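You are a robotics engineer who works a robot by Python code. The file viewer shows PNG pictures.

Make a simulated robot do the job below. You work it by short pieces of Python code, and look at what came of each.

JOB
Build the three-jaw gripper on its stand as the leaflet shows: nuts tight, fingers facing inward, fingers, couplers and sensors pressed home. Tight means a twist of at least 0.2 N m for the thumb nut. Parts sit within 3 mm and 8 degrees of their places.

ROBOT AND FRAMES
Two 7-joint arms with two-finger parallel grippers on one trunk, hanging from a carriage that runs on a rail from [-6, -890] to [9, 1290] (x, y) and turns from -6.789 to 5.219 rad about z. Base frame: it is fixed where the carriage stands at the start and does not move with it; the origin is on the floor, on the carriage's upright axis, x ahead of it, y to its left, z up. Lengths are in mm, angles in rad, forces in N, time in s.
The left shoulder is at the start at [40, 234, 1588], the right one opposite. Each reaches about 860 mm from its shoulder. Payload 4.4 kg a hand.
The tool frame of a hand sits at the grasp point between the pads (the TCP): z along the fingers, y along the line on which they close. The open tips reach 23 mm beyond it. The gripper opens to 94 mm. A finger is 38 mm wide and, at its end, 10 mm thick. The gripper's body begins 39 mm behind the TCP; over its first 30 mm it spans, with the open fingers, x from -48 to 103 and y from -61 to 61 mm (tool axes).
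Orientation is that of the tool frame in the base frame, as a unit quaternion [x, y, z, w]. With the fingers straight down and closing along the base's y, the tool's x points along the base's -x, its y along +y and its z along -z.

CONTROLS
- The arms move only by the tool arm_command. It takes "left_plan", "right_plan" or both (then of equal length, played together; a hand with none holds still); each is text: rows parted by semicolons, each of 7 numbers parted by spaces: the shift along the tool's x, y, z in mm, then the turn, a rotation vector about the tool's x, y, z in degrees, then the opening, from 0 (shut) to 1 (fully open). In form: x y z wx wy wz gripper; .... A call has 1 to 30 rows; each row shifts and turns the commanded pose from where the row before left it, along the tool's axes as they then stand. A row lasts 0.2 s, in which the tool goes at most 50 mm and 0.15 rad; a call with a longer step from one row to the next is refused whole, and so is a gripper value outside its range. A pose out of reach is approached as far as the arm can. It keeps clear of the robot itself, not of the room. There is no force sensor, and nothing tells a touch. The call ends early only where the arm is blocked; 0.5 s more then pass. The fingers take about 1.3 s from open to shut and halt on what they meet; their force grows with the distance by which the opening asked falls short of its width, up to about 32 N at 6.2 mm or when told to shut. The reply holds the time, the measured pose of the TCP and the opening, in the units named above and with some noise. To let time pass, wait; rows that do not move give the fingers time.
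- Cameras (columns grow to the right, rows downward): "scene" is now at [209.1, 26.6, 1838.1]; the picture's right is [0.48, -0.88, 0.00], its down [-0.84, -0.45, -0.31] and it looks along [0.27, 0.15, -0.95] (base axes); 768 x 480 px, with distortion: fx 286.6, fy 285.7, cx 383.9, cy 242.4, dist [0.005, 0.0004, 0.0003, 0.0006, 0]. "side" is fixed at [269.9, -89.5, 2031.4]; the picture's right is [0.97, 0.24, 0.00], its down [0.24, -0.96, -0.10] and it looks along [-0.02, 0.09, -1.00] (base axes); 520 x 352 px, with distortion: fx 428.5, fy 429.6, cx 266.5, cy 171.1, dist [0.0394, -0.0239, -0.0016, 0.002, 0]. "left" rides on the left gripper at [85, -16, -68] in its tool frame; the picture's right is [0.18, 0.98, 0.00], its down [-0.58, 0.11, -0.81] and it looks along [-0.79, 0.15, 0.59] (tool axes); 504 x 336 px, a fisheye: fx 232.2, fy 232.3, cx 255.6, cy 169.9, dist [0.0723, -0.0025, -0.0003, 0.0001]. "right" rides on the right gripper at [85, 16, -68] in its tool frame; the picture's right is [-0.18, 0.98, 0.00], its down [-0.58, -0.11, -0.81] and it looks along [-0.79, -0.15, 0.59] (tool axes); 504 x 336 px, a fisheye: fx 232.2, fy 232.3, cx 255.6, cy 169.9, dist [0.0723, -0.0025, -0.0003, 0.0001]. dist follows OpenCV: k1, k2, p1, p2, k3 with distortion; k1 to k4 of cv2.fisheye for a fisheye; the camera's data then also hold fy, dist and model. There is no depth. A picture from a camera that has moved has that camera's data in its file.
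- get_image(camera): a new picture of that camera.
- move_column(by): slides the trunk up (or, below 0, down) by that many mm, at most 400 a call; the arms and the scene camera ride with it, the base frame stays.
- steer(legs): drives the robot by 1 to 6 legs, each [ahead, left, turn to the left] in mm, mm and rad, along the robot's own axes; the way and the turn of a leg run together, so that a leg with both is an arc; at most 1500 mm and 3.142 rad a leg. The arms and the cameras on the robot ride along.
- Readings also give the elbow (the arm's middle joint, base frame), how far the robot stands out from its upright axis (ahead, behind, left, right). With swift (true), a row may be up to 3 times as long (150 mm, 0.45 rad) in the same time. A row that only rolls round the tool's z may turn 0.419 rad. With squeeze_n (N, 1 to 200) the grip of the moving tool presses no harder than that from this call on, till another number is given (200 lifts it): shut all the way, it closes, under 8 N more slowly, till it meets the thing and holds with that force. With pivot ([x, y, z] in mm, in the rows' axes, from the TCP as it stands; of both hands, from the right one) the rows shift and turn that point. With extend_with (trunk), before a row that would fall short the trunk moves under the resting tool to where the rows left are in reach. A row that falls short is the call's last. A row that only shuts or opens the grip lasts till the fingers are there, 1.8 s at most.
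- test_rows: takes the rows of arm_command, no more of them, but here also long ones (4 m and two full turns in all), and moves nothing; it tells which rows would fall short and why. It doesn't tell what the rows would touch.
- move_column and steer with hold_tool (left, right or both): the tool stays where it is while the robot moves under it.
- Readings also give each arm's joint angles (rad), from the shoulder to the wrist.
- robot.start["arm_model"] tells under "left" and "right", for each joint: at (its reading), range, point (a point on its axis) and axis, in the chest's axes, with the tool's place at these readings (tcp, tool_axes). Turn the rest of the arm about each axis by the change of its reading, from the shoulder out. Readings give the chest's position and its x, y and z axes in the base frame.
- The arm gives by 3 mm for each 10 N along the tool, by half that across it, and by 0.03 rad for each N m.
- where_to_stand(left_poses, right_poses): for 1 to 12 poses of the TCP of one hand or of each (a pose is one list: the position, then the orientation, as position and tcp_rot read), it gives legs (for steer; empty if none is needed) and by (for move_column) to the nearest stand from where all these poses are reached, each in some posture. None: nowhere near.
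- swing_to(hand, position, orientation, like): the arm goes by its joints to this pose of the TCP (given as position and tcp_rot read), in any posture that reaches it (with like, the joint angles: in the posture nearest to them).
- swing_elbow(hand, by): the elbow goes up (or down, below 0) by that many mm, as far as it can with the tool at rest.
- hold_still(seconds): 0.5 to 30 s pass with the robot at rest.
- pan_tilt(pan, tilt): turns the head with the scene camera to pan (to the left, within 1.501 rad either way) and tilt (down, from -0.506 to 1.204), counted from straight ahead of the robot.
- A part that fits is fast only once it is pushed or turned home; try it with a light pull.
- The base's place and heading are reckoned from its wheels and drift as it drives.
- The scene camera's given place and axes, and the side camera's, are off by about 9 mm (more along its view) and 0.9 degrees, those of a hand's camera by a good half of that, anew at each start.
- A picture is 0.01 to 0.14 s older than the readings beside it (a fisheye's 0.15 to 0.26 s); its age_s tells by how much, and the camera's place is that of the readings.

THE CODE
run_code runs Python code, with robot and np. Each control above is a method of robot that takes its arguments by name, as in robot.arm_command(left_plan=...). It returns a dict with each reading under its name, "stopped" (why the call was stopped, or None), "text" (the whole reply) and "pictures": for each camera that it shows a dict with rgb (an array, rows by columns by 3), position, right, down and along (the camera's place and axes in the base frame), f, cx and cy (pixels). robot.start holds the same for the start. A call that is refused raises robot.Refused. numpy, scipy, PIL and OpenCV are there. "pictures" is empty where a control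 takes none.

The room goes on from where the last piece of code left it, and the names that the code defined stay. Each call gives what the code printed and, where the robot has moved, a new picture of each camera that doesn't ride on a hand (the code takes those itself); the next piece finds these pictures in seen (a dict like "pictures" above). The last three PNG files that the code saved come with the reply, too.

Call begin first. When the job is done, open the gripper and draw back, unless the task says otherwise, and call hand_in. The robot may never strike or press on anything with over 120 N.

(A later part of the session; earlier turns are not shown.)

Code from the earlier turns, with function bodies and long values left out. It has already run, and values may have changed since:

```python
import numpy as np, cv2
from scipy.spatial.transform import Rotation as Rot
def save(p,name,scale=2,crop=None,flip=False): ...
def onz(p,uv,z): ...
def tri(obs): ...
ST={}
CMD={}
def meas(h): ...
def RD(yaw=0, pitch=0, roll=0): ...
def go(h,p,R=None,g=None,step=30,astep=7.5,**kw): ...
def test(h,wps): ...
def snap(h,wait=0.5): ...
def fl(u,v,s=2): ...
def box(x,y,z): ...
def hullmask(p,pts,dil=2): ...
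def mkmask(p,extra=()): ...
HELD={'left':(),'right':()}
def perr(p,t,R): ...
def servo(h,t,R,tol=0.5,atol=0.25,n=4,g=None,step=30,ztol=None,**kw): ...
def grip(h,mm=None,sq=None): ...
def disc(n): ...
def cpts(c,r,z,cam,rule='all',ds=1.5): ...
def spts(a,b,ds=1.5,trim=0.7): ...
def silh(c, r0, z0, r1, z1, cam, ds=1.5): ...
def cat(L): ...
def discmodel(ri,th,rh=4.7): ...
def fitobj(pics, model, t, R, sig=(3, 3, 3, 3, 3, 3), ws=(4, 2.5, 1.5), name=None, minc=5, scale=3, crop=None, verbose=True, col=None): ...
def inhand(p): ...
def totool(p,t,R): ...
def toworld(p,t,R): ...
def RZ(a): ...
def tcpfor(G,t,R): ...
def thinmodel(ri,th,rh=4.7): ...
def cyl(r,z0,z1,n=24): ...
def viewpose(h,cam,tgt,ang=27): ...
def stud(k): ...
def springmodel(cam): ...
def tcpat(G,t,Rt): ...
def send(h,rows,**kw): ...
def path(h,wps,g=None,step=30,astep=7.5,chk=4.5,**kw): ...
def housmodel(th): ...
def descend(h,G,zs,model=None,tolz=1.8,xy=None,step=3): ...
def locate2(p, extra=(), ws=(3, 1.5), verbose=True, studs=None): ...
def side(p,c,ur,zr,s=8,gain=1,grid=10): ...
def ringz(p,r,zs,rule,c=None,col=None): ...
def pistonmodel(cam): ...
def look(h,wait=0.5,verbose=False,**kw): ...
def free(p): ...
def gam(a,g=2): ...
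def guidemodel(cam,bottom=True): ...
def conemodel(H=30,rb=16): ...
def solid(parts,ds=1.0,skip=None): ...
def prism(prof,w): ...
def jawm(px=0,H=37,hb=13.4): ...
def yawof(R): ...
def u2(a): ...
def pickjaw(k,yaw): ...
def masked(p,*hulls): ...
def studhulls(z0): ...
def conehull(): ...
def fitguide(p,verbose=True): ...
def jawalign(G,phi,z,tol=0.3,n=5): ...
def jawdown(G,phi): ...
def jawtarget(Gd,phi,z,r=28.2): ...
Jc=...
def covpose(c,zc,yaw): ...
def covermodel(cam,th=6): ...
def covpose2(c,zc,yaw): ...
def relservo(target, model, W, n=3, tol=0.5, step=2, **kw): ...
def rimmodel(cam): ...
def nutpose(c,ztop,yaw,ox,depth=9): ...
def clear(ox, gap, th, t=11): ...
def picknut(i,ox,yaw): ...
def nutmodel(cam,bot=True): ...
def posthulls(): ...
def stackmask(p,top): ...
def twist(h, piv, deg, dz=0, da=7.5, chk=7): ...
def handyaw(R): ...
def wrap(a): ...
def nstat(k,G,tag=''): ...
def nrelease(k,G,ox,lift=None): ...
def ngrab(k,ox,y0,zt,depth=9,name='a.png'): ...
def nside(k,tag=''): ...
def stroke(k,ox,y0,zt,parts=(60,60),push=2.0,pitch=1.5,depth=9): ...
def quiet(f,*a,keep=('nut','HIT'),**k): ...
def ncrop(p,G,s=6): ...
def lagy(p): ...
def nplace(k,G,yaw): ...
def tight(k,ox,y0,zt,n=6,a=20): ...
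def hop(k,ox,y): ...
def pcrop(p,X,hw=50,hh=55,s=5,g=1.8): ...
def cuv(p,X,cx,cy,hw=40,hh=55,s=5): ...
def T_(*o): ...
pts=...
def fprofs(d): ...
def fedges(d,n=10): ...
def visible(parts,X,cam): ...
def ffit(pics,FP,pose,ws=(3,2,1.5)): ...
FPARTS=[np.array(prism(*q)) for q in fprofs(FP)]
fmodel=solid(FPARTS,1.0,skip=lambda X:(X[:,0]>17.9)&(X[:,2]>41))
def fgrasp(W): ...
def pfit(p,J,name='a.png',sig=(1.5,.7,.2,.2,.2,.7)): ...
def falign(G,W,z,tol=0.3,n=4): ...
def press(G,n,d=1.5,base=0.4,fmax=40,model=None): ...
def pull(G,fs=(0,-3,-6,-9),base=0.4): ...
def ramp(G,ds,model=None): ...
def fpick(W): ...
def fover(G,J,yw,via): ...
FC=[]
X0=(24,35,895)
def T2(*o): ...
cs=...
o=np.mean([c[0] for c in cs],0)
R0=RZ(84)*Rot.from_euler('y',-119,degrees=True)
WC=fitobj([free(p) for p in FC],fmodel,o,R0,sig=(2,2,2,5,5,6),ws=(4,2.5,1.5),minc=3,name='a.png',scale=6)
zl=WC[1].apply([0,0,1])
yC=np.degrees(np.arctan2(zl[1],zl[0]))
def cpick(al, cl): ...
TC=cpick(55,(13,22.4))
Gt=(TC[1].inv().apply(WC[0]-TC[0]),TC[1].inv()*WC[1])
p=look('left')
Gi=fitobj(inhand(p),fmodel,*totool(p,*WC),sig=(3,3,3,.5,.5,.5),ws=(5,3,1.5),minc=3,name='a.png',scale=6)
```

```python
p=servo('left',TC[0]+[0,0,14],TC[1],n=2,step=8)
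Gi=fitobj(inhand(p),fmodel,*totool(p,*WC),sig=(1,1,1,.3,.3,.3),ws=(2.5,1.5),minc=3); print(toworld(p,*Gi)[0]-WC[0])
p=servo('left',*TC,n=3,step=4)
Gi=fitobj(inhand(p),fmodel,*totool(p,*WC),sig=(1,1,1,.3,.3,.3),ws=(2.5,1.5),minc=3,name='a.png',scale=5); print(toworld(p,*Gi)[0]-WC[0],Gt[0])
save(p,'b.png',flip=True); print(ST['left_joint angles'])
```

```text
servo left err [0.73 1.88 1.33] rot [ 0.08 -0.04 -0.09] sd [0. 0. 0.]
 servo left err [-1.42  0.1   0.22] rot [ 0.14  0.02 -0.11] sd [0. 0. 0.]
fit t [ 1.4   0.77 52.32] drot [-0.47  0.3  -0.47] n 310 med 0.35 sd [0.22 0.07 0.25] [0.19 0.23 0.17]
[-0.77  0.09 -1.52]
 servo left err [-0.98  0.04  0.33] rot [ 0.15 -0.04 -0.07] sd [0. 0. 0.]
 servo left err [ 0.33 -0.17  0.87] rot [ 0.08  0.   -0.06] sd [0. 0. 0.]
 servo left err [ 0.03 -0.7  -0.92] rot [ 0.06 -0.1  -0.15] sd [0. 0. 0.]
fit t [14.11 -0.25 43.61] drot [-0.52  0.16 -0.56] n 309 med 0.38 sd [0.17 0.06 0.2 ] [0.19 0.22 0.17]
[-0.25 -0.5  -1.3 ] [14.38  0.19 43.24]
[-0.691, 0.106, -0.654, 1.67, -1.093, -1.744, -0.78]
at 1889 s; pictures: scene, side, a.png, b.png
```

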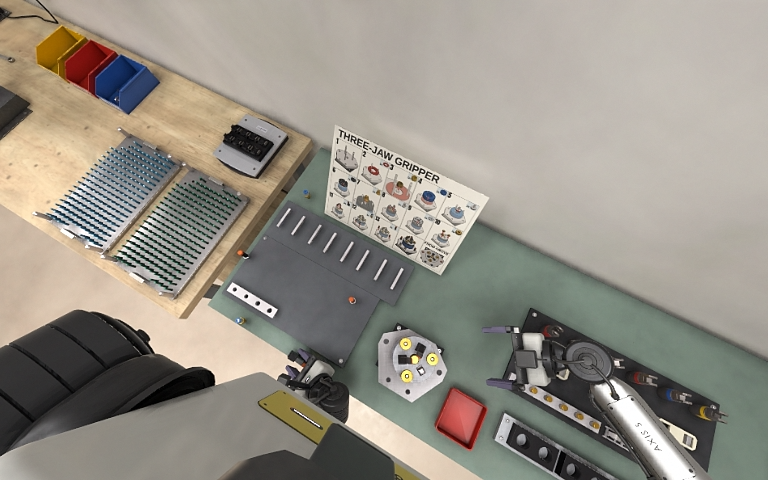

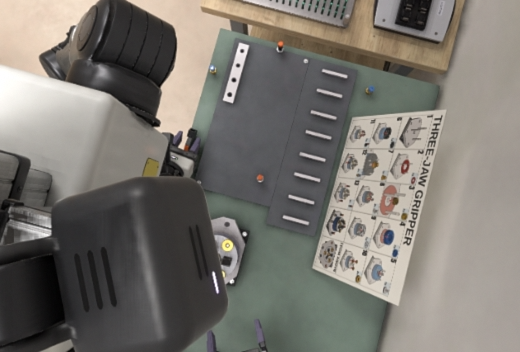

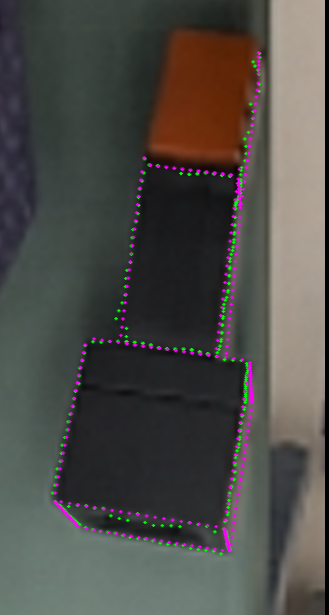

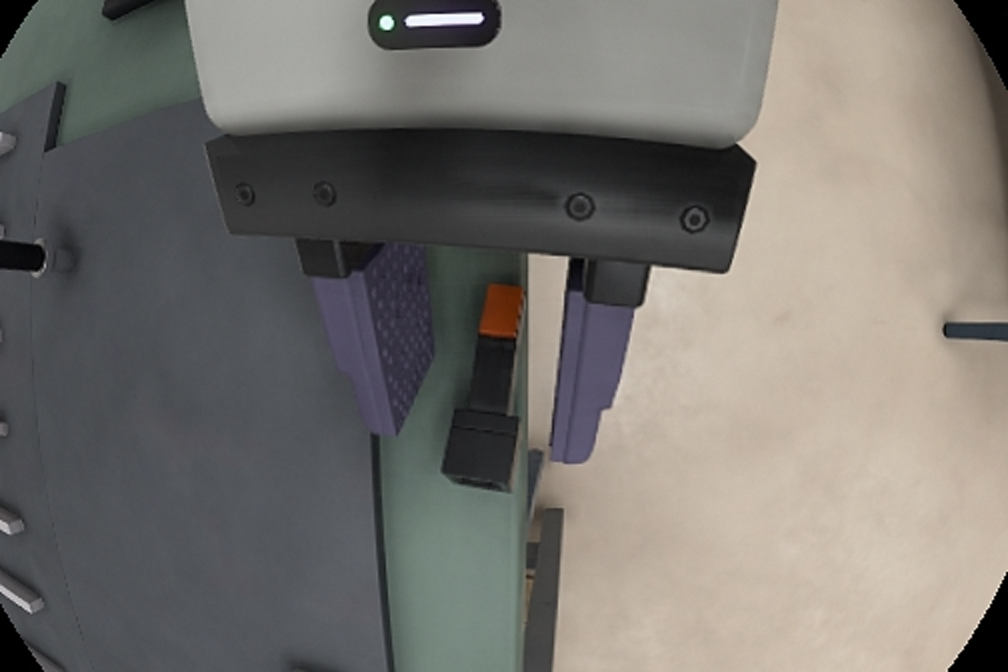

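```python
grip('left',0,200)
p=look('left'); save(p,'c.png',flip=True)
assert 9<ST['left_finger_gap']<14
go('left',CMD['left'][0]+[4,0,12],step=4,chk=7)
go('left',CMD['left'][0]+[20,0,28],step=8,chk=7)
p=look('left')
G=fitobj(inhand(p),fmodel,Gi[0]*[1,0,1],Gt[1],sig=(.5,.5,.5,.3,1,.3),ws=(2.5,1.5),minc=3,name='a.png',scale=5)
HELD['left']=tuple(G[0]+G[1].apply(V) for V in FPARTS)
save(p,'b.png',flip=True)
```

```text
gap 11.1
fit t [13.93  0.02 42.76] drot [ 0.18  0.06 -0.09] n 101 med 0.27 sd [0.24 0.09 0.35] [0.26 0.32 0.25]
at 1894 s; pictures: scene, side, c.png, a.png, b.png
```

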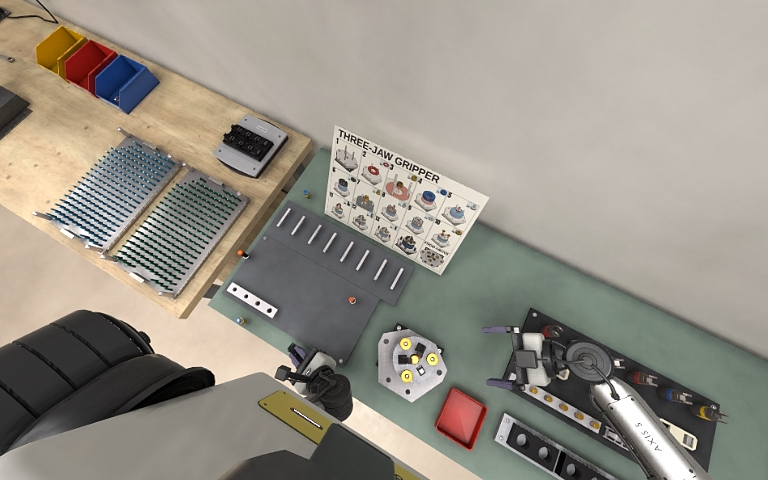

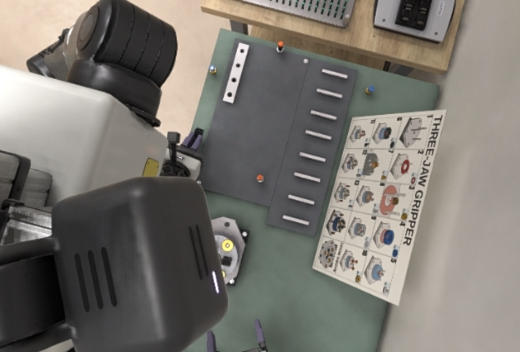

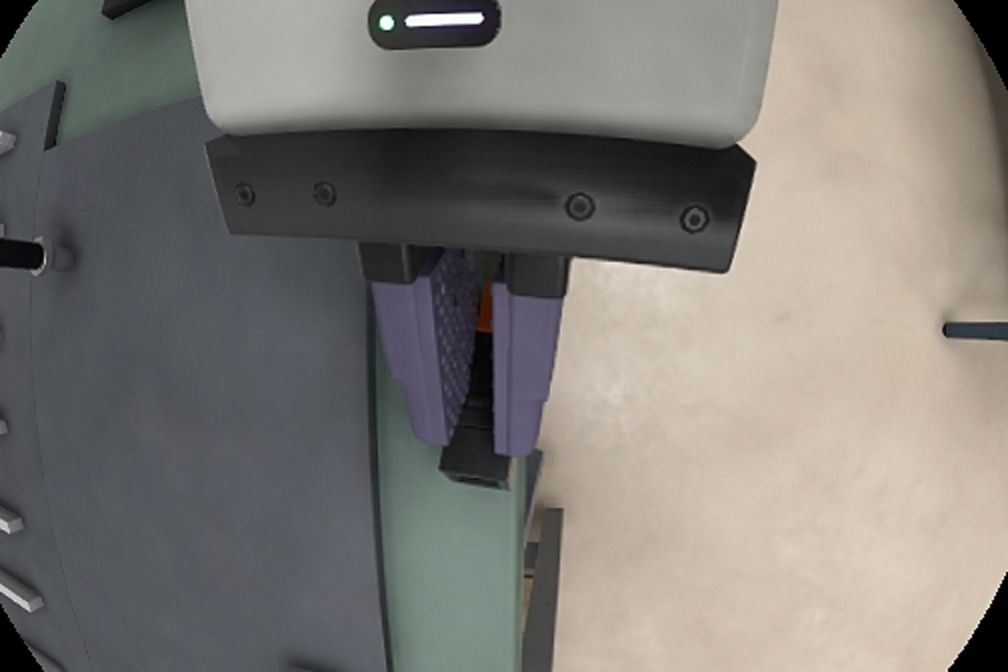

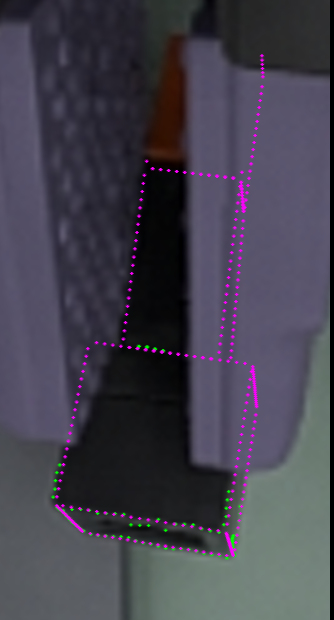

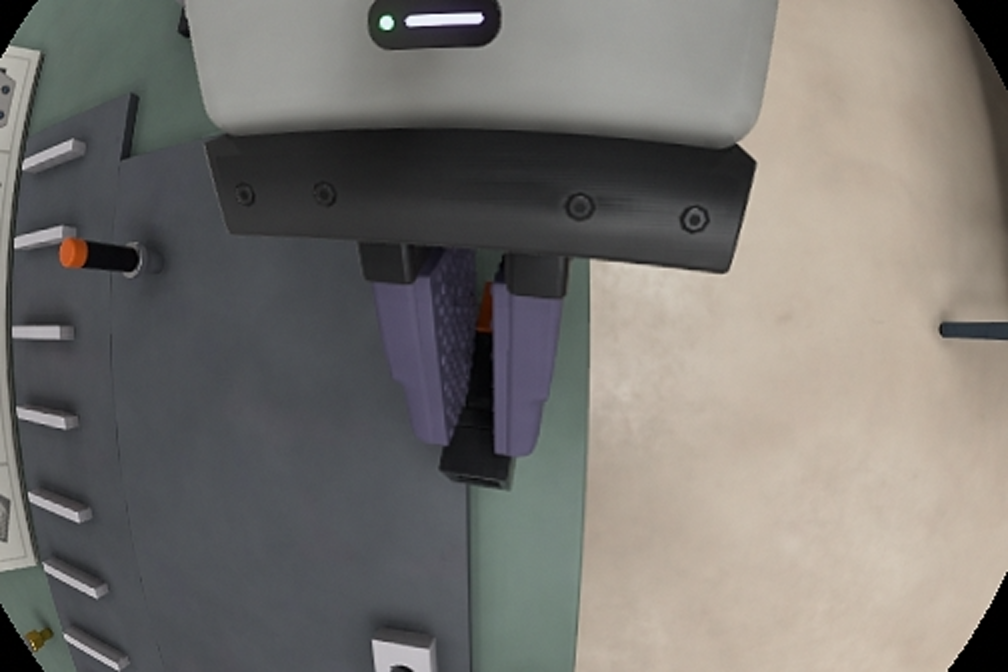

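```python
TP=tcpfor(G,np.r_[88,60,888.],RZ(180)); print(TP[0],TP[1].as_matrix())
wp=[(np.r_[100,45,985.],RD(yC,-20)),(np.r_[110,55,1000.],RD(-45,0)),(np.r_[95,60,1005.],RD(0,25)),(TP[0]+[0,0,85],TP[1])]
r=test('left',wp+[TP]); print(r); assert 'every row' in str(r)
path('left',wp,astep=6,chk=7)
p=look('left'); print(p['t']-TP[0],p['sd'],ST['left_elbow'])
G=fitobj(inhand(p),fmodel,*G,sig=(.5,.5,.5,.3,1.5,.3),ws=(2.5,1.5),minc=3,name='a.png',scale=5)
pts=box((75,103),(-40,8),(-39,-90)); print(np.round(TP[0]+TP[1].apply(pts)))
save(p,'b.png',flip=True)
```

```text
[ 55.72  60.29 919.32] [[-0.44  0.01  0.9 ]
 [ 0.01  1.   -0.01]
 [-0.9   0.   -0.44]]
left hand would fall short: row 4, 5 (row 4: the arm would meet the robot's body; short by 24.0 mm and 0.419 rad; another posture of the arm reaches the last pose; with extend_with the robot looks for a place from which the rows are in reach)
Traceback (most recent call last):
  File "code152", line 4, in <module>
    r=test('left',wp+[TP]); print(r); assert 'every row' in str(r)
                                             ^^^^^^^^^^^^^^^^^^^^^
AssertionError
at 1894 s; pictures: scene, side
```

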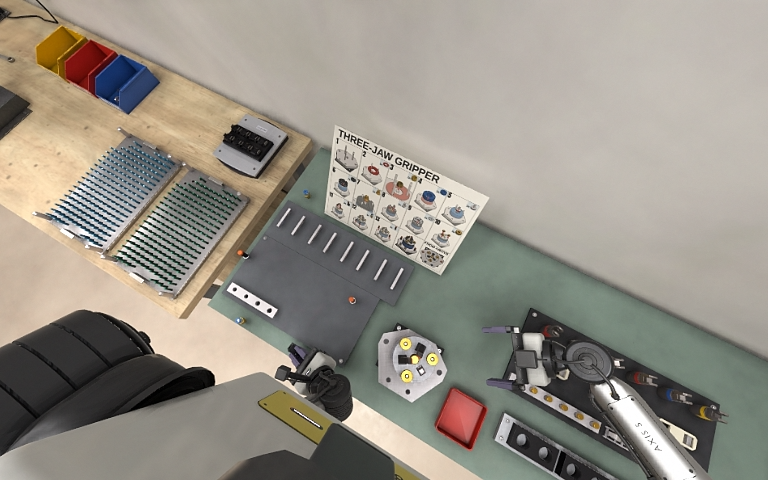

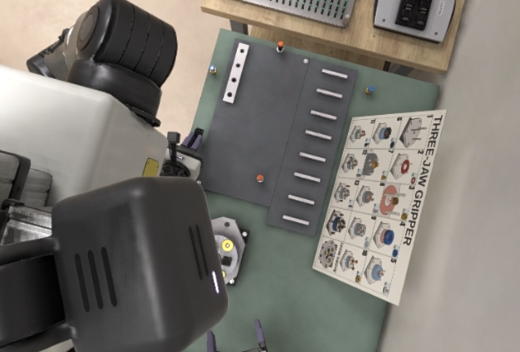

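```python
print(ST['left_elbow'],ST['left_joint angles'])
for y in (60,90,20):
  for yw in (0,-15,15):
    TP=tcpfor(G,np.r_[86,y,888.],RZ(180+yw))
    for nm,via in (('A',[(np.r_[100,45,975.],RD(yC,-10)),(np.r_[70,y,985.],RD(-30,0))]),('B',[(np.r_[150,100,1000.],RD(yC,-10)),(np.r_[170,120,1000.],RD(-20,10)),(np.r_[130,100,990.],RD(yw,50))])):
        wp=via+[(TP[0]+[0,0,50],TP[1]),TP]
        print(y,yw,nm,str(test('left',wp))[:130])
```

```text
[-194.2, 73.5, 1195.9] [-0.74, 0.063, -0.588, 1.827, -1.173, -1.738, -0.942]
60 0 A left hand would fall short: row 3 (row 3: the arm would meet the robot's body; short by 1.0 mm and 0.07 rad; another posture of th
60 0 B every row is in reach
60 -15 A every row is in reach
60 -15 B every row is in reach
60 15 A left hand would fall short: row 3 (row 3: the arm would meet the robot's body; short by 7.0 mm and 0.436 rad; another posture of t
60 15 B left hand would fall short: row 3 (row 3: the arm would meet the robot's body; short by 7.0 mm and 0.14 rad; another posture of th
90 0 A left hand would fall short: row 3 (row 3: the arm would meet the robot's body; short by 3.0 mm and 0.14 rad; another posture of th
90 0 B every row is in reach
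90 -15 A every row is in reach
90 -15 B every row is in reach
90 15 A every row is in reach
90 15 B left hand would fall short: row 3 (row 3: the arm would meet the robot's body; short by 7.0 mm and 0.14 rad; another posture of th
20 0 A every row is in reach
20 0 B every row is in reach
20 -15 A every row is in reach
20 -15 B every row is in reach
20 15 A every row is in reach
20 15 B left hand would fall short: row 3 (row 3: the arm would meet the robot's body; short by 7.0 mm and 0.14 rad; another posture of th
at 1894 s; pictures: scene, side
```

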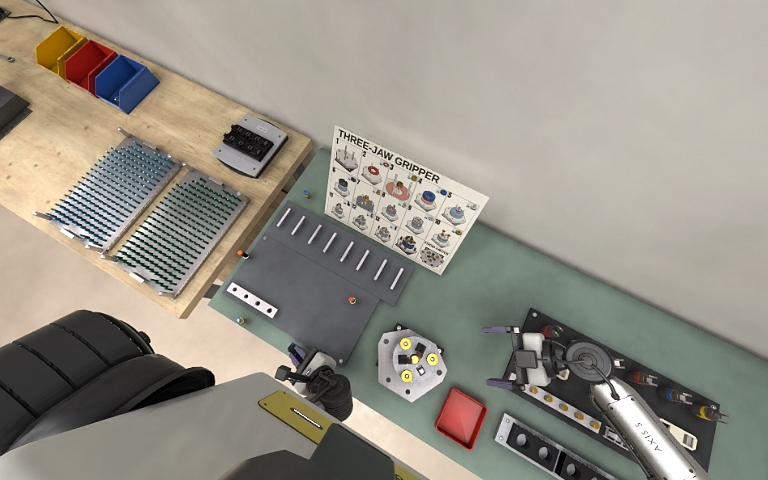

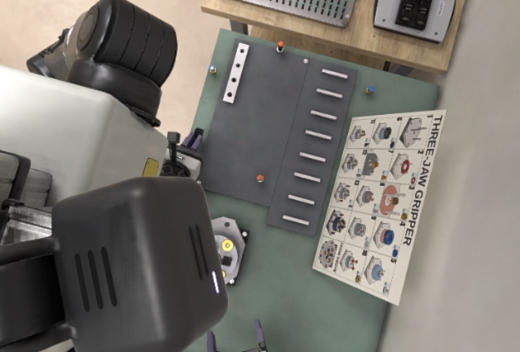

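```python
PO=np.r_[86,60,888.]; RO=RZ(165)
TP=tcpfor(G,PO,RO)
wp=[(np.r_[150,100,1000.],RD(yC,-10)),(np.r_[170,120,1000.],RD(-20,10)),(np.r_[130,100,990.],RD(-15,50)),(TP[0]+[0,0,50],TP[1])]
path('left',wp,astep=6,chk=7)
p=look('left'); print(p['t']-TP[0],p['sd'],ST['left_elbow'])
G=fitobj(inhand(p),fmodel,*G,sig=(.5,.5,.5,.3,1.5,.3),ws=(2.5,1.5),minc=3,name='a.png',scale=5)
pts=box((75,103),(-40,8),(-39,-90)); print(np.round(TP[0]+TP[1].apply(pts)))
save(p,'b.png',flip=True)
```

```text
Traceback (most recent call last):
  File "code154", line 6, in <module>
    p=look('left'); print(p['t']-TP[0],p['sd'],ST['left_elbow'])
                                       ~^^^^^^
KeyError: 'sd'
at 1902 s; pictures: scene, side
```

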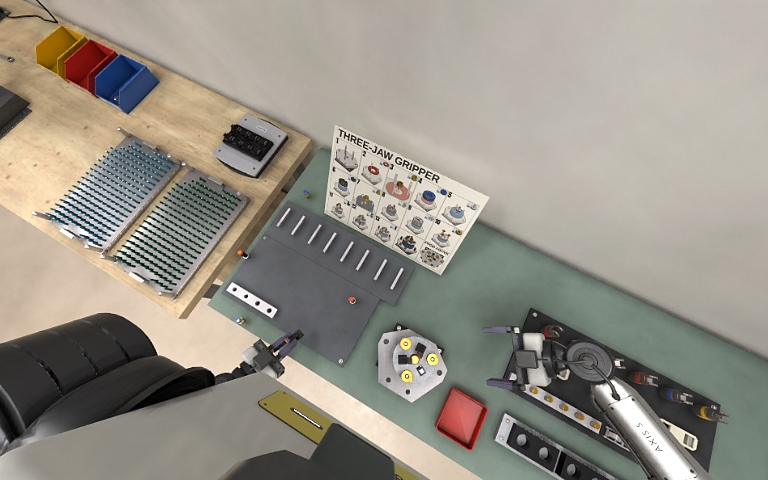

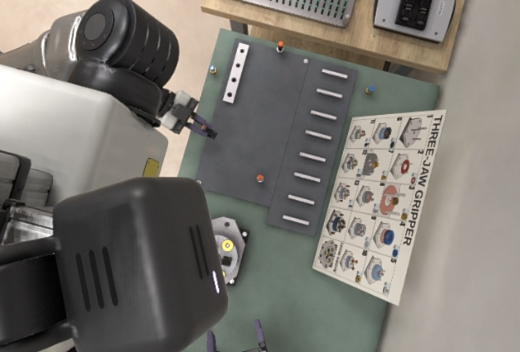

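```python
print(p['t']-TP[0],meas('left')[0]-TP[0],CMD['left'][0]-TP[0],ST['left_elbow'])
Gx=fitobj(inhand(p),fmodel,*G,sig=(.5,.5,.5,.3,1.5,.3),ws=(2.5,1.5),minc=3,name='a.png',scale=5)
pts=box((75,103),(-40,8),(-39,-90)); print(np.round(TP[0]+TP[1].apply(pts)))
save(p,'b.png',flip=True)
print(toworld(p,*Gx)[0],toworld(p,*Gx)[1].as_euler('xyz',degrees=True))
```

```text
[ 1.5  -0.97 50.03] [ 1.21 -0.44 50.38] [ 0.  0. 50.] [-269.9, -5.8, 1282.8]
fit t [13.97 -0.01 42.78] drot [0.06 0.13 0.14] n 88 med 0.20 sd [0.25 0.09 0.38] [0.26 0.33 0.25]
[[-21.  49. 869.]
 [-65.  61. 891.]
 [ -8.  95. 869.]
 [-52. 107. 892.]
 [-33.  52. 844.]
 [-77.  64. 866.]
 [-20.  98. 844.]
 [-64. 111. 866.]]
[ 87.52  59.01 938.01] [ -0.09  -0.09 164.93]
at 1902 s; pictures: a.png, b.png
```

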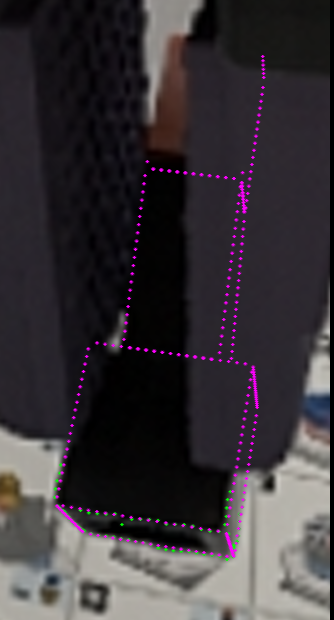

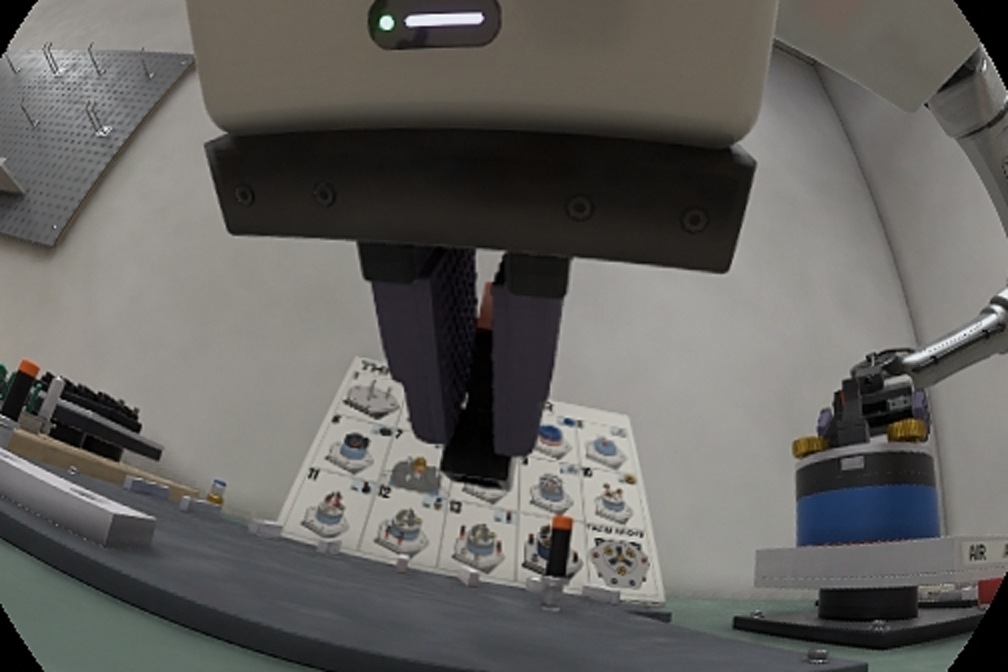

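```python
for dz in (25,8,3,1,-0.5,-1.5):
    go('left',TP[0]+[0,0,dz],step=6 if dz>5 else 2,chk=7)
    p=snap('left'); mkmask(p,HELD['left'])
    Gx=fitobj(inhand(p),fmodel,*G,sig=(.3,.3,.3,.3,1.5,.3),ws=(2,1.3),minc=3,verbose=False)
    print(dz,meas('left')[0]-TP[0],np.degrees((Gx[1]*G[1].inv()).as_rotvec()))
save(p,'b.png',flip=True)
```

```text
25 [ 1.81 -0.64 22.98] [ 0.22 -0.32  0.09]
8 [ 1.11 -0.74  7.68] [ 0.22 -0.42  0.04]
3 [ 1.01 -1.04  1.58] [ 0.07 -0.57  0.22]
1 [ 0.41 -0.34  0.88] [0.18 1.23 0.1 ]
-0.5 [ 0.31 -0.24  0.78] [0.12 0.2  0.07]
-1.5 [ 0.21 -0.14  0.68] [ 0.12 -0.02  0.08]
at 1909 s; pictures: scene, side, b.png
```

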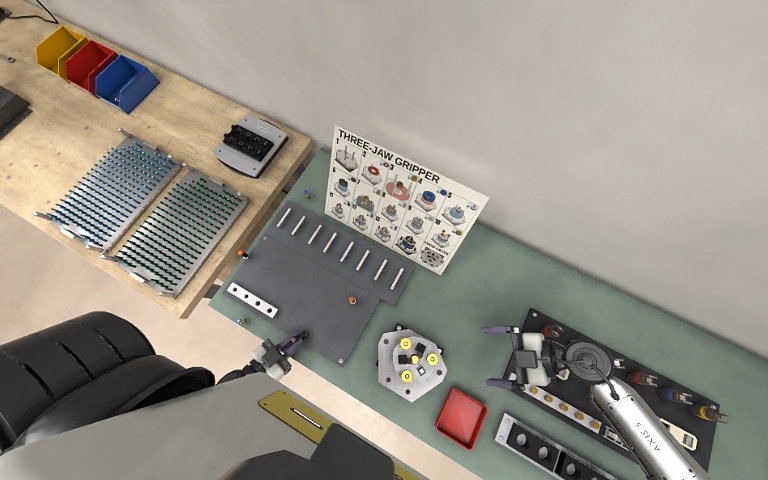

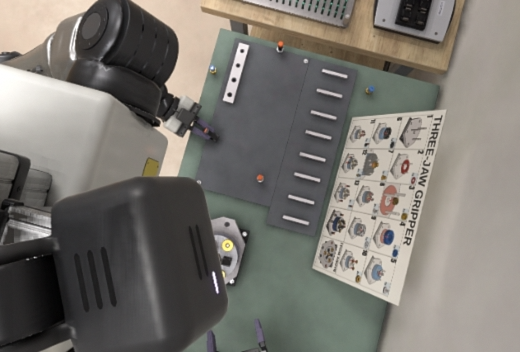

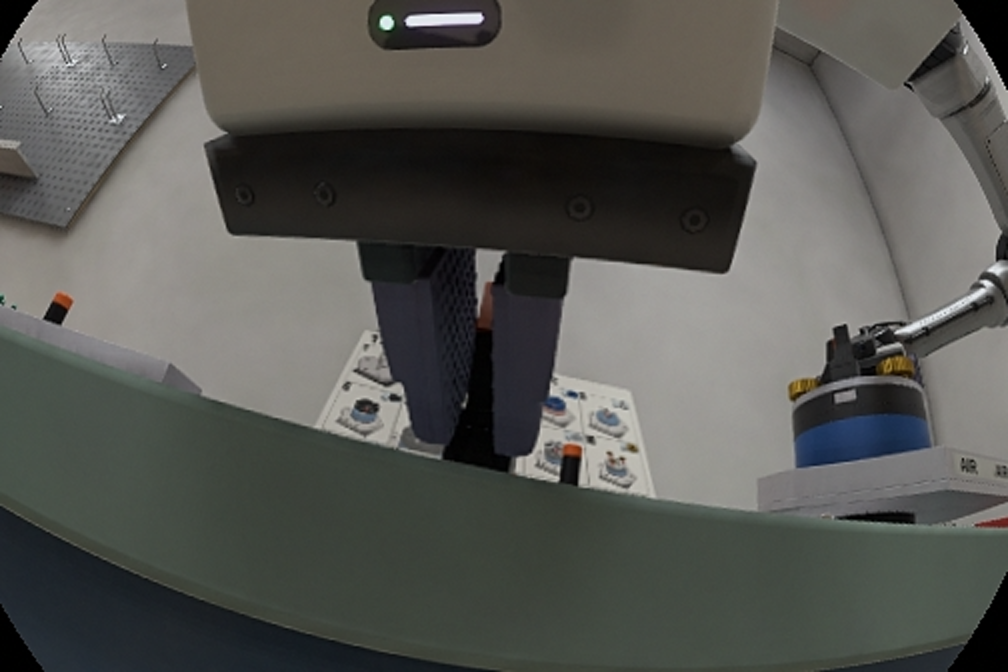

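```python
go('left',TP[0]+[0,0,0.6],step=2,chk=7)
grip('left',20,200); grip('left',42,200); HELD['left']=()
go('left',TP[0]+[0,0,50],step=6,chk=7)
p=snap('left'); save(p,'b.png',flip=True)
wp=[(TP[0]+[25,8,75],RD(-15,52)),(np.r_[130,100,1010.],RD(-15,30)),(np.r_[150,100,1010.],RD(-40,0)),(np.r_[110,65,1000.],RD(-120)),(np.r_[88,60,990.],RD(165))]
r=test('left',wp); print(r)
```

```text
gap 20.4
gap 42.0
every row is in reach
at 1916 s; pictures: scene, side, b.png
```

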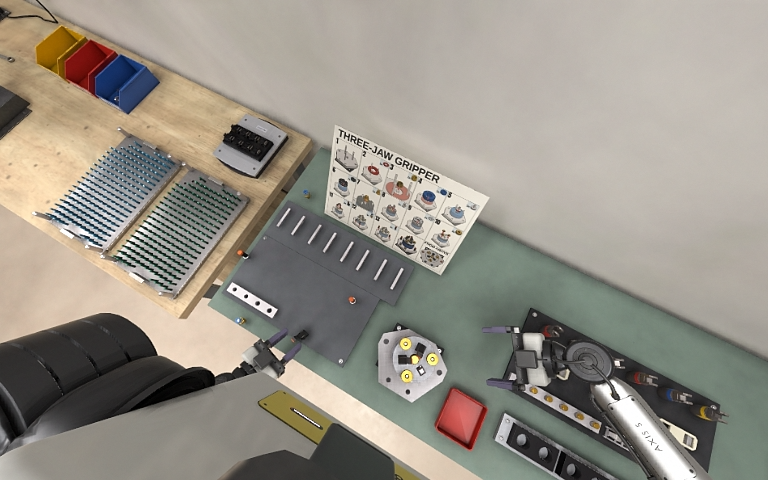

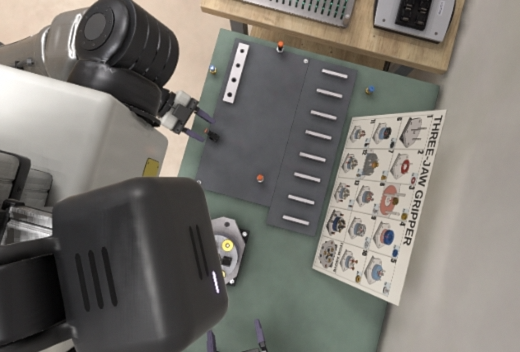

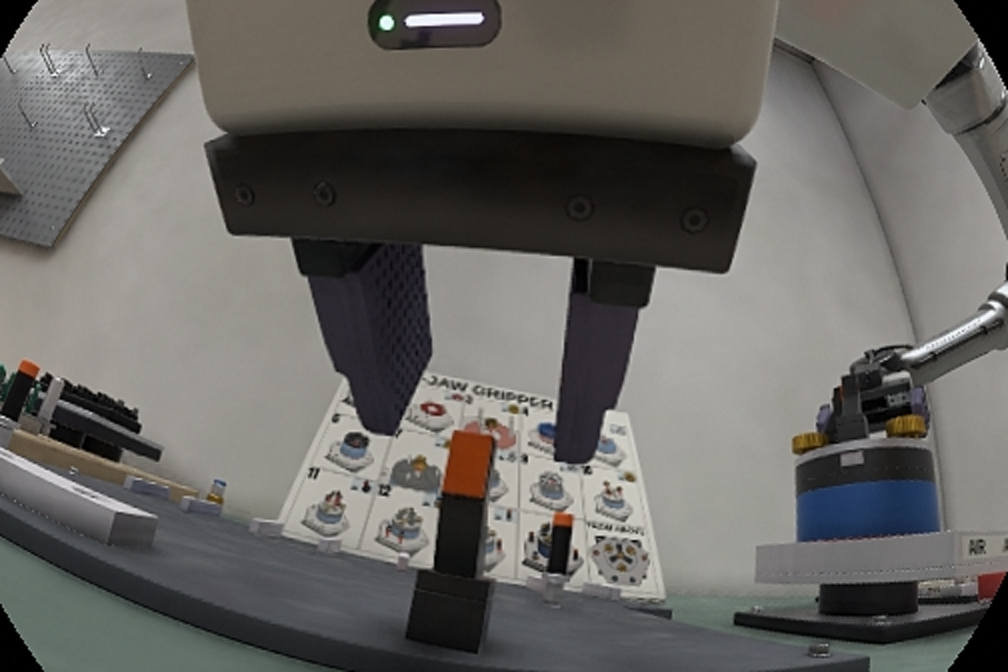

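```python
path('left',wp,astep=7,chk=7)
p=look('left'); print(p['t'],p.get('sd'),ST['left_joint angles'])
WC2=fitobj(free(p),fmodel,PO,RO,sig=(3,3,.3,.01,.01,3),ws=(5,3,2,1.3),minc=3,name='b.png',scale=6); print(yawof(WC2[1]))
assert np.linalg.norm(WC2[0]-PO)<5
G=fpick(WC2)
```

```text
[ 89.66  59.85 990.  ] [0.16 0.2  0.16 0.15 0.2  0.12] [-0.494, 0.846, -0.798, 2.316, 0.122, -1.379, -2.339]
fit t [ 86.95  60.27 888.2 ] drot [-0.    0.   -0.89] n 342 med 0.27 sd [0.15 0.03 0.23] [0.01 0.01 0.19]
164.1148539180401
 servo left err [1.04 0.09 0.19] rot [0.18 0.05 0.17] sd [0.15 0.19 0.13]
 servo left err [-0.46  0.84  0.23] rot [-0.29 -0.23 -0.32] sd [0.15 0.19 0.14]
fit t [ 87.05  60.4  888.34] drot [-0.    0.    0.44] n 342 med 0.32 sd [0.16 0.03 0.22] [0.01 0.01 0.2 ]
 servo left err [ 0.09 -0.09 -0.53] rot [-0.18 -0.18 -0.3 ] sd [0.13 0.18 0.09]
 servo left err [ 0.2  -0.36 -0.55] rot [0.29 0.03 0.18] sd [0.13 0.18 0.09]
fit t [-1.67  0.1  42.31] drot [-0.02 -0.45  0.58] n 328 med 0.26 sd [0.2  0.06 0.21] [0.11 0.23 0.21]
gap 18.9
fit t [-1.93  0.07 42.  ] drot [ 0.01  0.1  -0.  ] n 78 med 0.20 sd [0.16 0.11 0.18] [0.2  0.26 0.39]
at 1933 s; pictures: scene, side, b.png, c.png, a.png
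```

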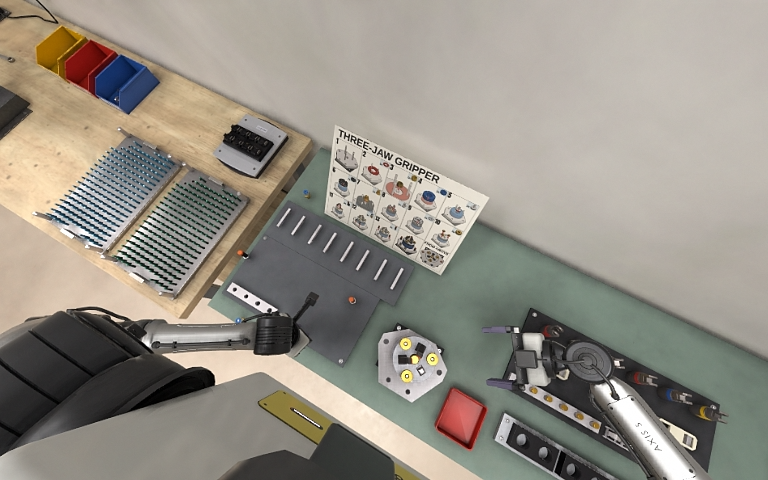

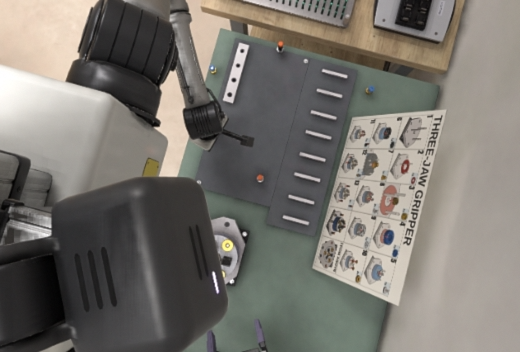

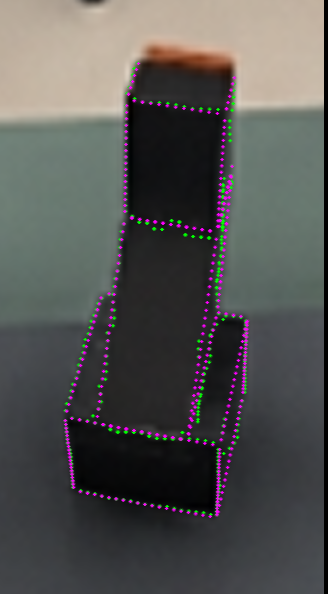

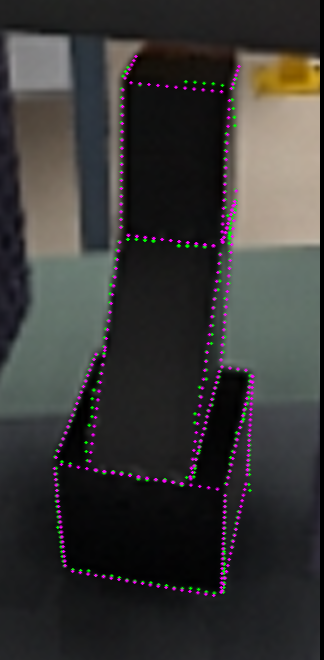

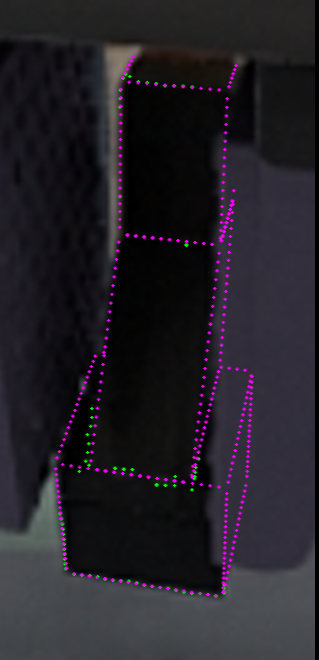

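```python
p=look('left'); tw=toworld(p,*G); print(tw[0])
p=descend('left',G,[893,889.5,887.8],xy=tw[0][:2],step=5)
tw=toworld(p,*G)
grip('left',40,200); HELD['left']=()
go('left',CMD['left'][0]+[0,0,2.0],step=2,chk=7)
for i in range(3):
    p=look('left')
    G0=fitobj(inhand(p),fmodel,*totool(p,np.r_[tw[0][:2],888.2],tw[1]),sig=(1,1,.4,.3,.3,1.5),ws=(2,1.3),minc=3,name='c.png',scale=5)
    if 42.9<G0[0][2]<44.2: break
    go('left',CMD['left'][0]+[0,0,43.4-G0[0][2]],step=2,chk=7)
g=grip('left',0,200)
assert g<13
go('left',CMD['left'][0]+[0,0,30],step=8)
p=look('left')
G=fitobj(inhand(p),fmodel,G0[0]*[1,0,1],Rot.from_euler('y',180.2,degrees=True),sig=(.5,.6,.3,.3,.3,.5),ws=(2,1.3),minc=3,name='a.png',scale=5)
HELD['left']=tuple(G[0]+G[1].apply(V) for V in FPARTS)
```

```text
[ 87.13  60.67 918.05]
aim 893 obj [  0.16   0.63 892.91] [ -0.17   0.38 164.82] lag -1.12
aim 889.5 obj [ -0.83   0.02 890.37] [ -0.16   0.27 164.87] lag -0.25
aim 887.8 obj [  0.1    0.36 887.46] [ -0.3    0.29 164.74] lag -0.59
gap 39.9
fit t [-1.61  0.19 43.05] drot [-0.14 -0.43  0.06] n 331 med 0.27 sd [0.18 0.06 0.18] [0.12 0.23 0.22]
gap 11.4
fit t [-2.02 -0.07 42.93] drot [-0.02  0.06  0.04] n 33 med 0.11 sd [0.21 0.14 0.27] [0.29 0.29 0.44]
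at 1944 s; pictures: scene, side, c.png, a.png
```

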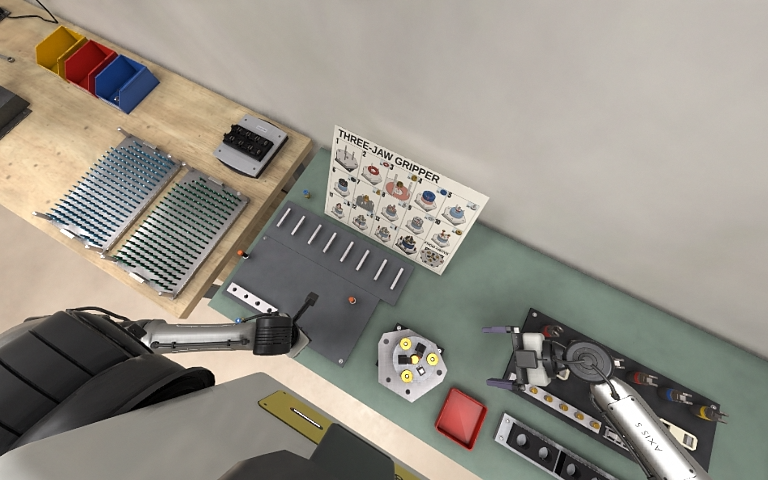

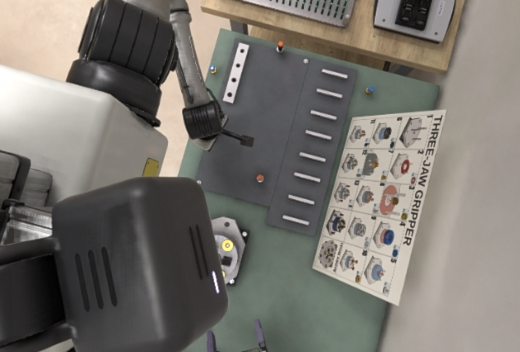

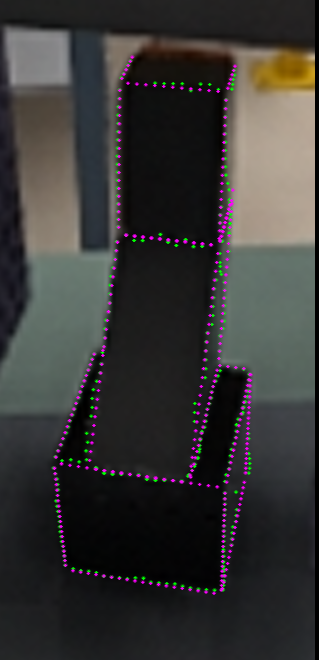

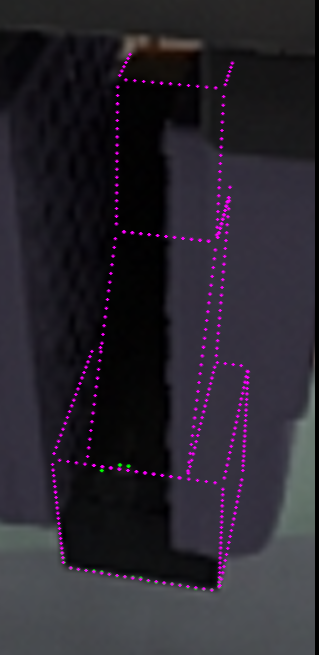

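```python
G=(G[0]+[0.15,0,0],G[1])
W=fover(G,Jc,59.55,[(np.r_[100,60,1000.],RD(-160)),(np.r_[170,60,1030.],RD(-80)),(np.r_[190,-40,1075.],RD(0)),(np.r_[185,-120,1117.],RD(40))])
```

```text
every row is in reach
 servo left err [ 1.11  0.26 -0.13] rot [0.14 0.05 0.15] sd [0.17 0.2  0.19]
 servo left err [ 0.29 -0.26 -0.39] rot [0.11 0.07 0.17] sd [0.14 0.17 0.17]
fit t [-1.08 -0.14 -0.05] drot [0.03 0.04 0.25] n 135 med 0.42 sd [0.16 0.06 0.2 ] [0.19 0.2  0.49]
[ 168.73 -256.01 1018.95]
 err [ 1.17 -0.18  6.64] rot [0.12 0.06 0.18]
 err [ 0.57  0.7  -0.03] rot [0.07 0.06 0.14]
 err [0.56 0.7  0.03] rot [0.06 0.06 0.14]
 err [-0.29 -0.53 -0.17] rot [0.1  0.06 0.14]
fit t [-1.06 -0.18 -0.1 ] drot [0.01 0.05 0.31] n 146 med 0.40 sd [0.16 0.07 0.2 ] [0.2  0.2  0.48]
[ 168.35 -257.01 1018.9 ] 29.684345423179717
at 1961 s; pictures: scene, side, a.png, b.png
```

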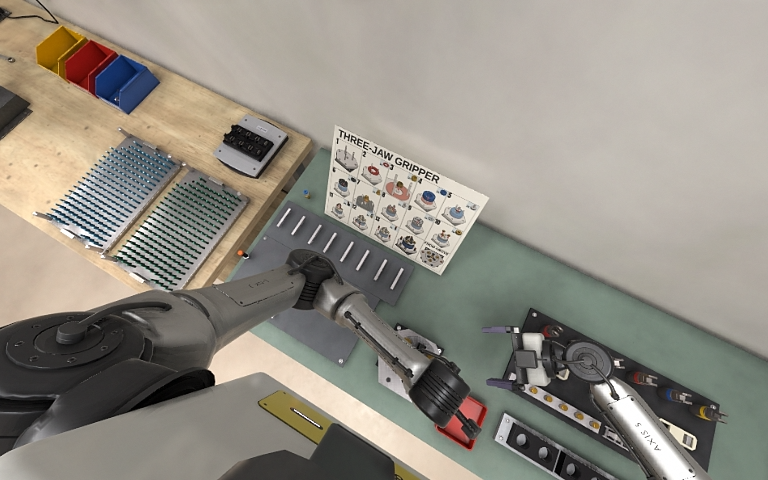

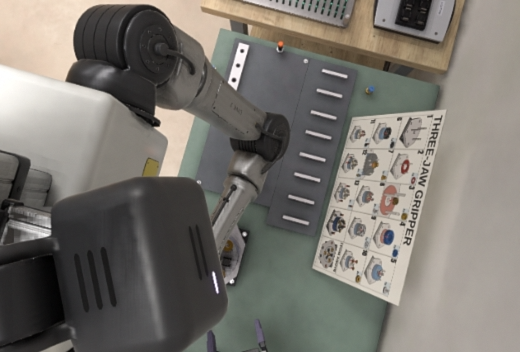

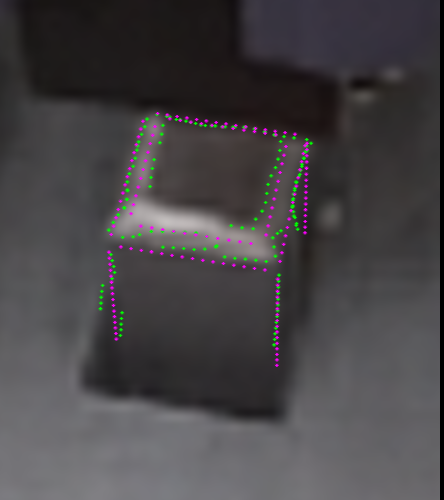

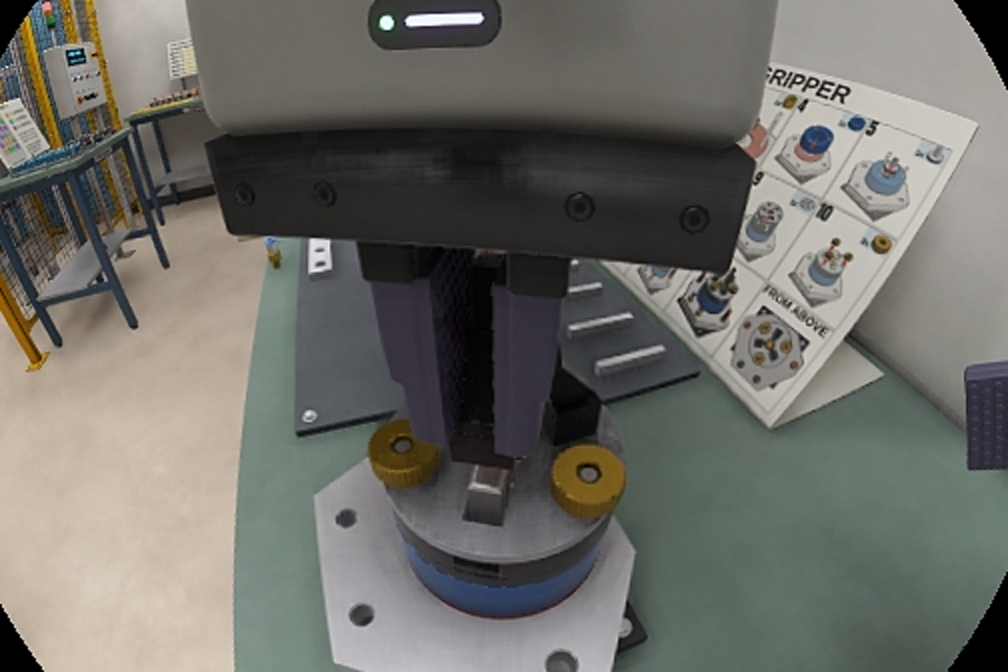

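```python
p=falign(G,W,1022,n=3)
p=descend('left',G,[1019.5,1017.5,1015,1012,1009,1006.5],xy=W[0][:2],tolz=1.7)
z=toworld(p,*G)[0][2]
if z<1008.3:
    p=ramp(G,[-2,-2,-3,-3,-3,-3],fmodel)
save(p,'b.png',flip=True)
```

```text
err [ 0.25 -0.38 15.85] rot [0.1  0.07 0.14]
 err [-0.46  0.39  0.32] rot [-0.36 -0.15 -0.34]
 err [ 0.47 -0.05  0.3 ] rot [0.04 0.11 0.14]
aim 1019.5 obj [   0.14    0.56 1019.18] [ 0.11  0.01 59.69] lag -0.38
aim 1017.5 obj [   0.55   -0.44 1017.95] [ 0.13 -0.02 59.7 ] lag 0.07
aim 1015 obj [   0.33   -0.28 1016.07] [ 0.04 -0.17 59.69] lag 1.13
aim 1012 obj [  -0.29   -0.34 1010.52] [ 0.13 -0.17 59.7 ] lag -0.35
aim 1009 obj [  -0.27   -0.34 1009.47] [ 0.1  -0.08 59.7 ] lag 0.12
aim 1006.5 obj [  -0.16   -0.08 1006.36] [ 0.11 -0.07 59.71] lag -0.02
cmd 1004.37 obj [ 168.44 -256.47 1004.22] lag -0.16 read 1004.2 slip -0.79
cmd 1002.37 obj [ 168.68 -256.57 1004.32] lag 1.95 read 1004.3 slip -0.25
cmd 999.37 obj [ 168.75 -256.62 1004.28] lag 4.91 read 1004.3 slip 0.25
cmd 996.37 obj [ 168.93 -256.58 1004.36] lag 7.99 read 1004.3 slip 0.09
cmd 993.37 obj [ 169.13 -256.43 1004.21] lag 10.83 read 1003.8 slip -1.11
cmd 990.37 obj [ 169.21 -256.52 1004.15] lag 13.77 read 1003.7 slip -0.81
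at 1977 s; pictures: scene, side, b.png
```

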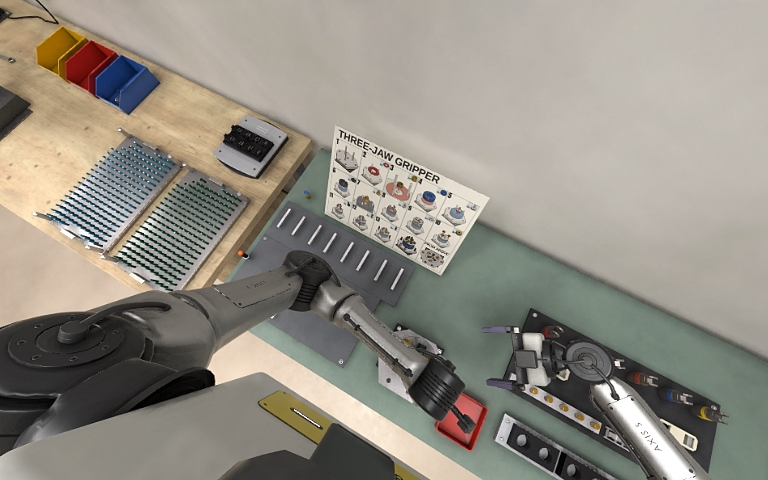

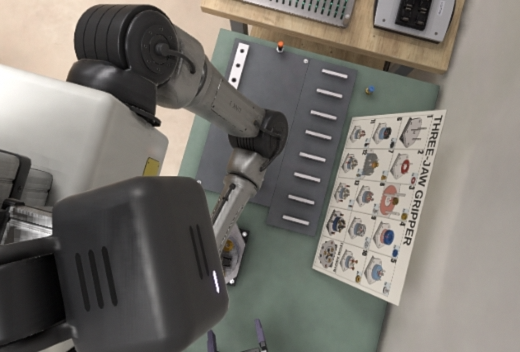

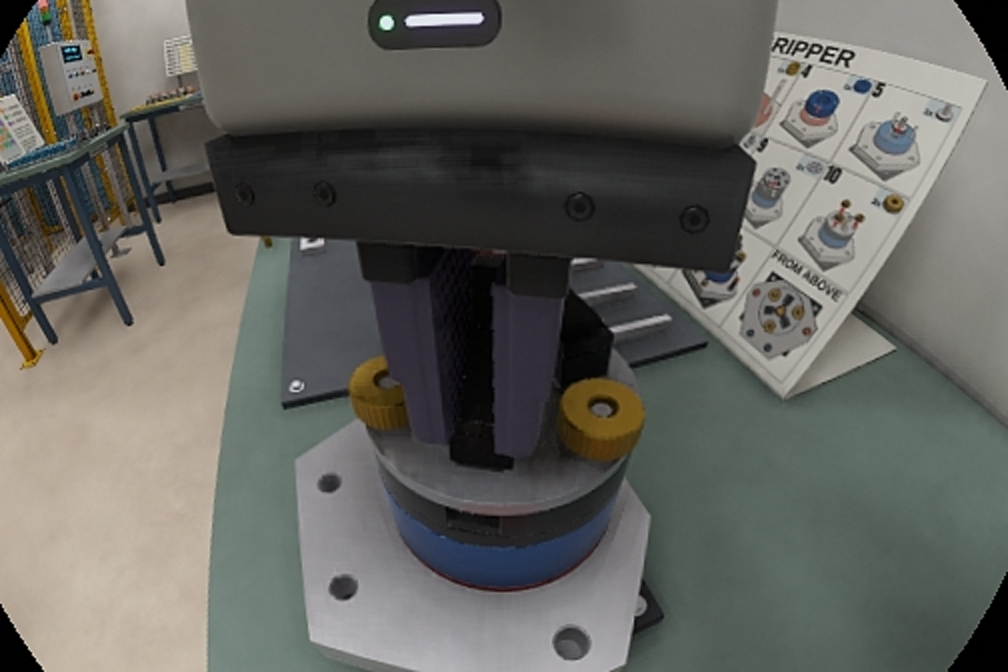

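```python
p=ramp(G,[8,5.5,0.8,0.7,0.7,0.5])
```

```text
cmd 998.37 obj [ 169.19 -256.6  1004.14] lag 5.76 read 1003.8 
cmd 1003.87 obj [ 169.17 -256.57 1004.2 ] lag 0.32 read 1003.9 
cmd 1004.67 obj [ 168.52 -256.04 1004.3 ] lag -0.37 read 1005.0 
cmd 1005.37 obj [ 168.51 -256.05 1004.28] lag -1.10 read 1005.0 
cmd 1006.07 obj [ 168.9  -256.19 1004.77] lag -1.31 read 1005.4 
cmd 1006.57 obj [ 168.88 -256.24 1004.71] lag -1.87 read 1005.4
at 1984 s; pictures: scene, side
```

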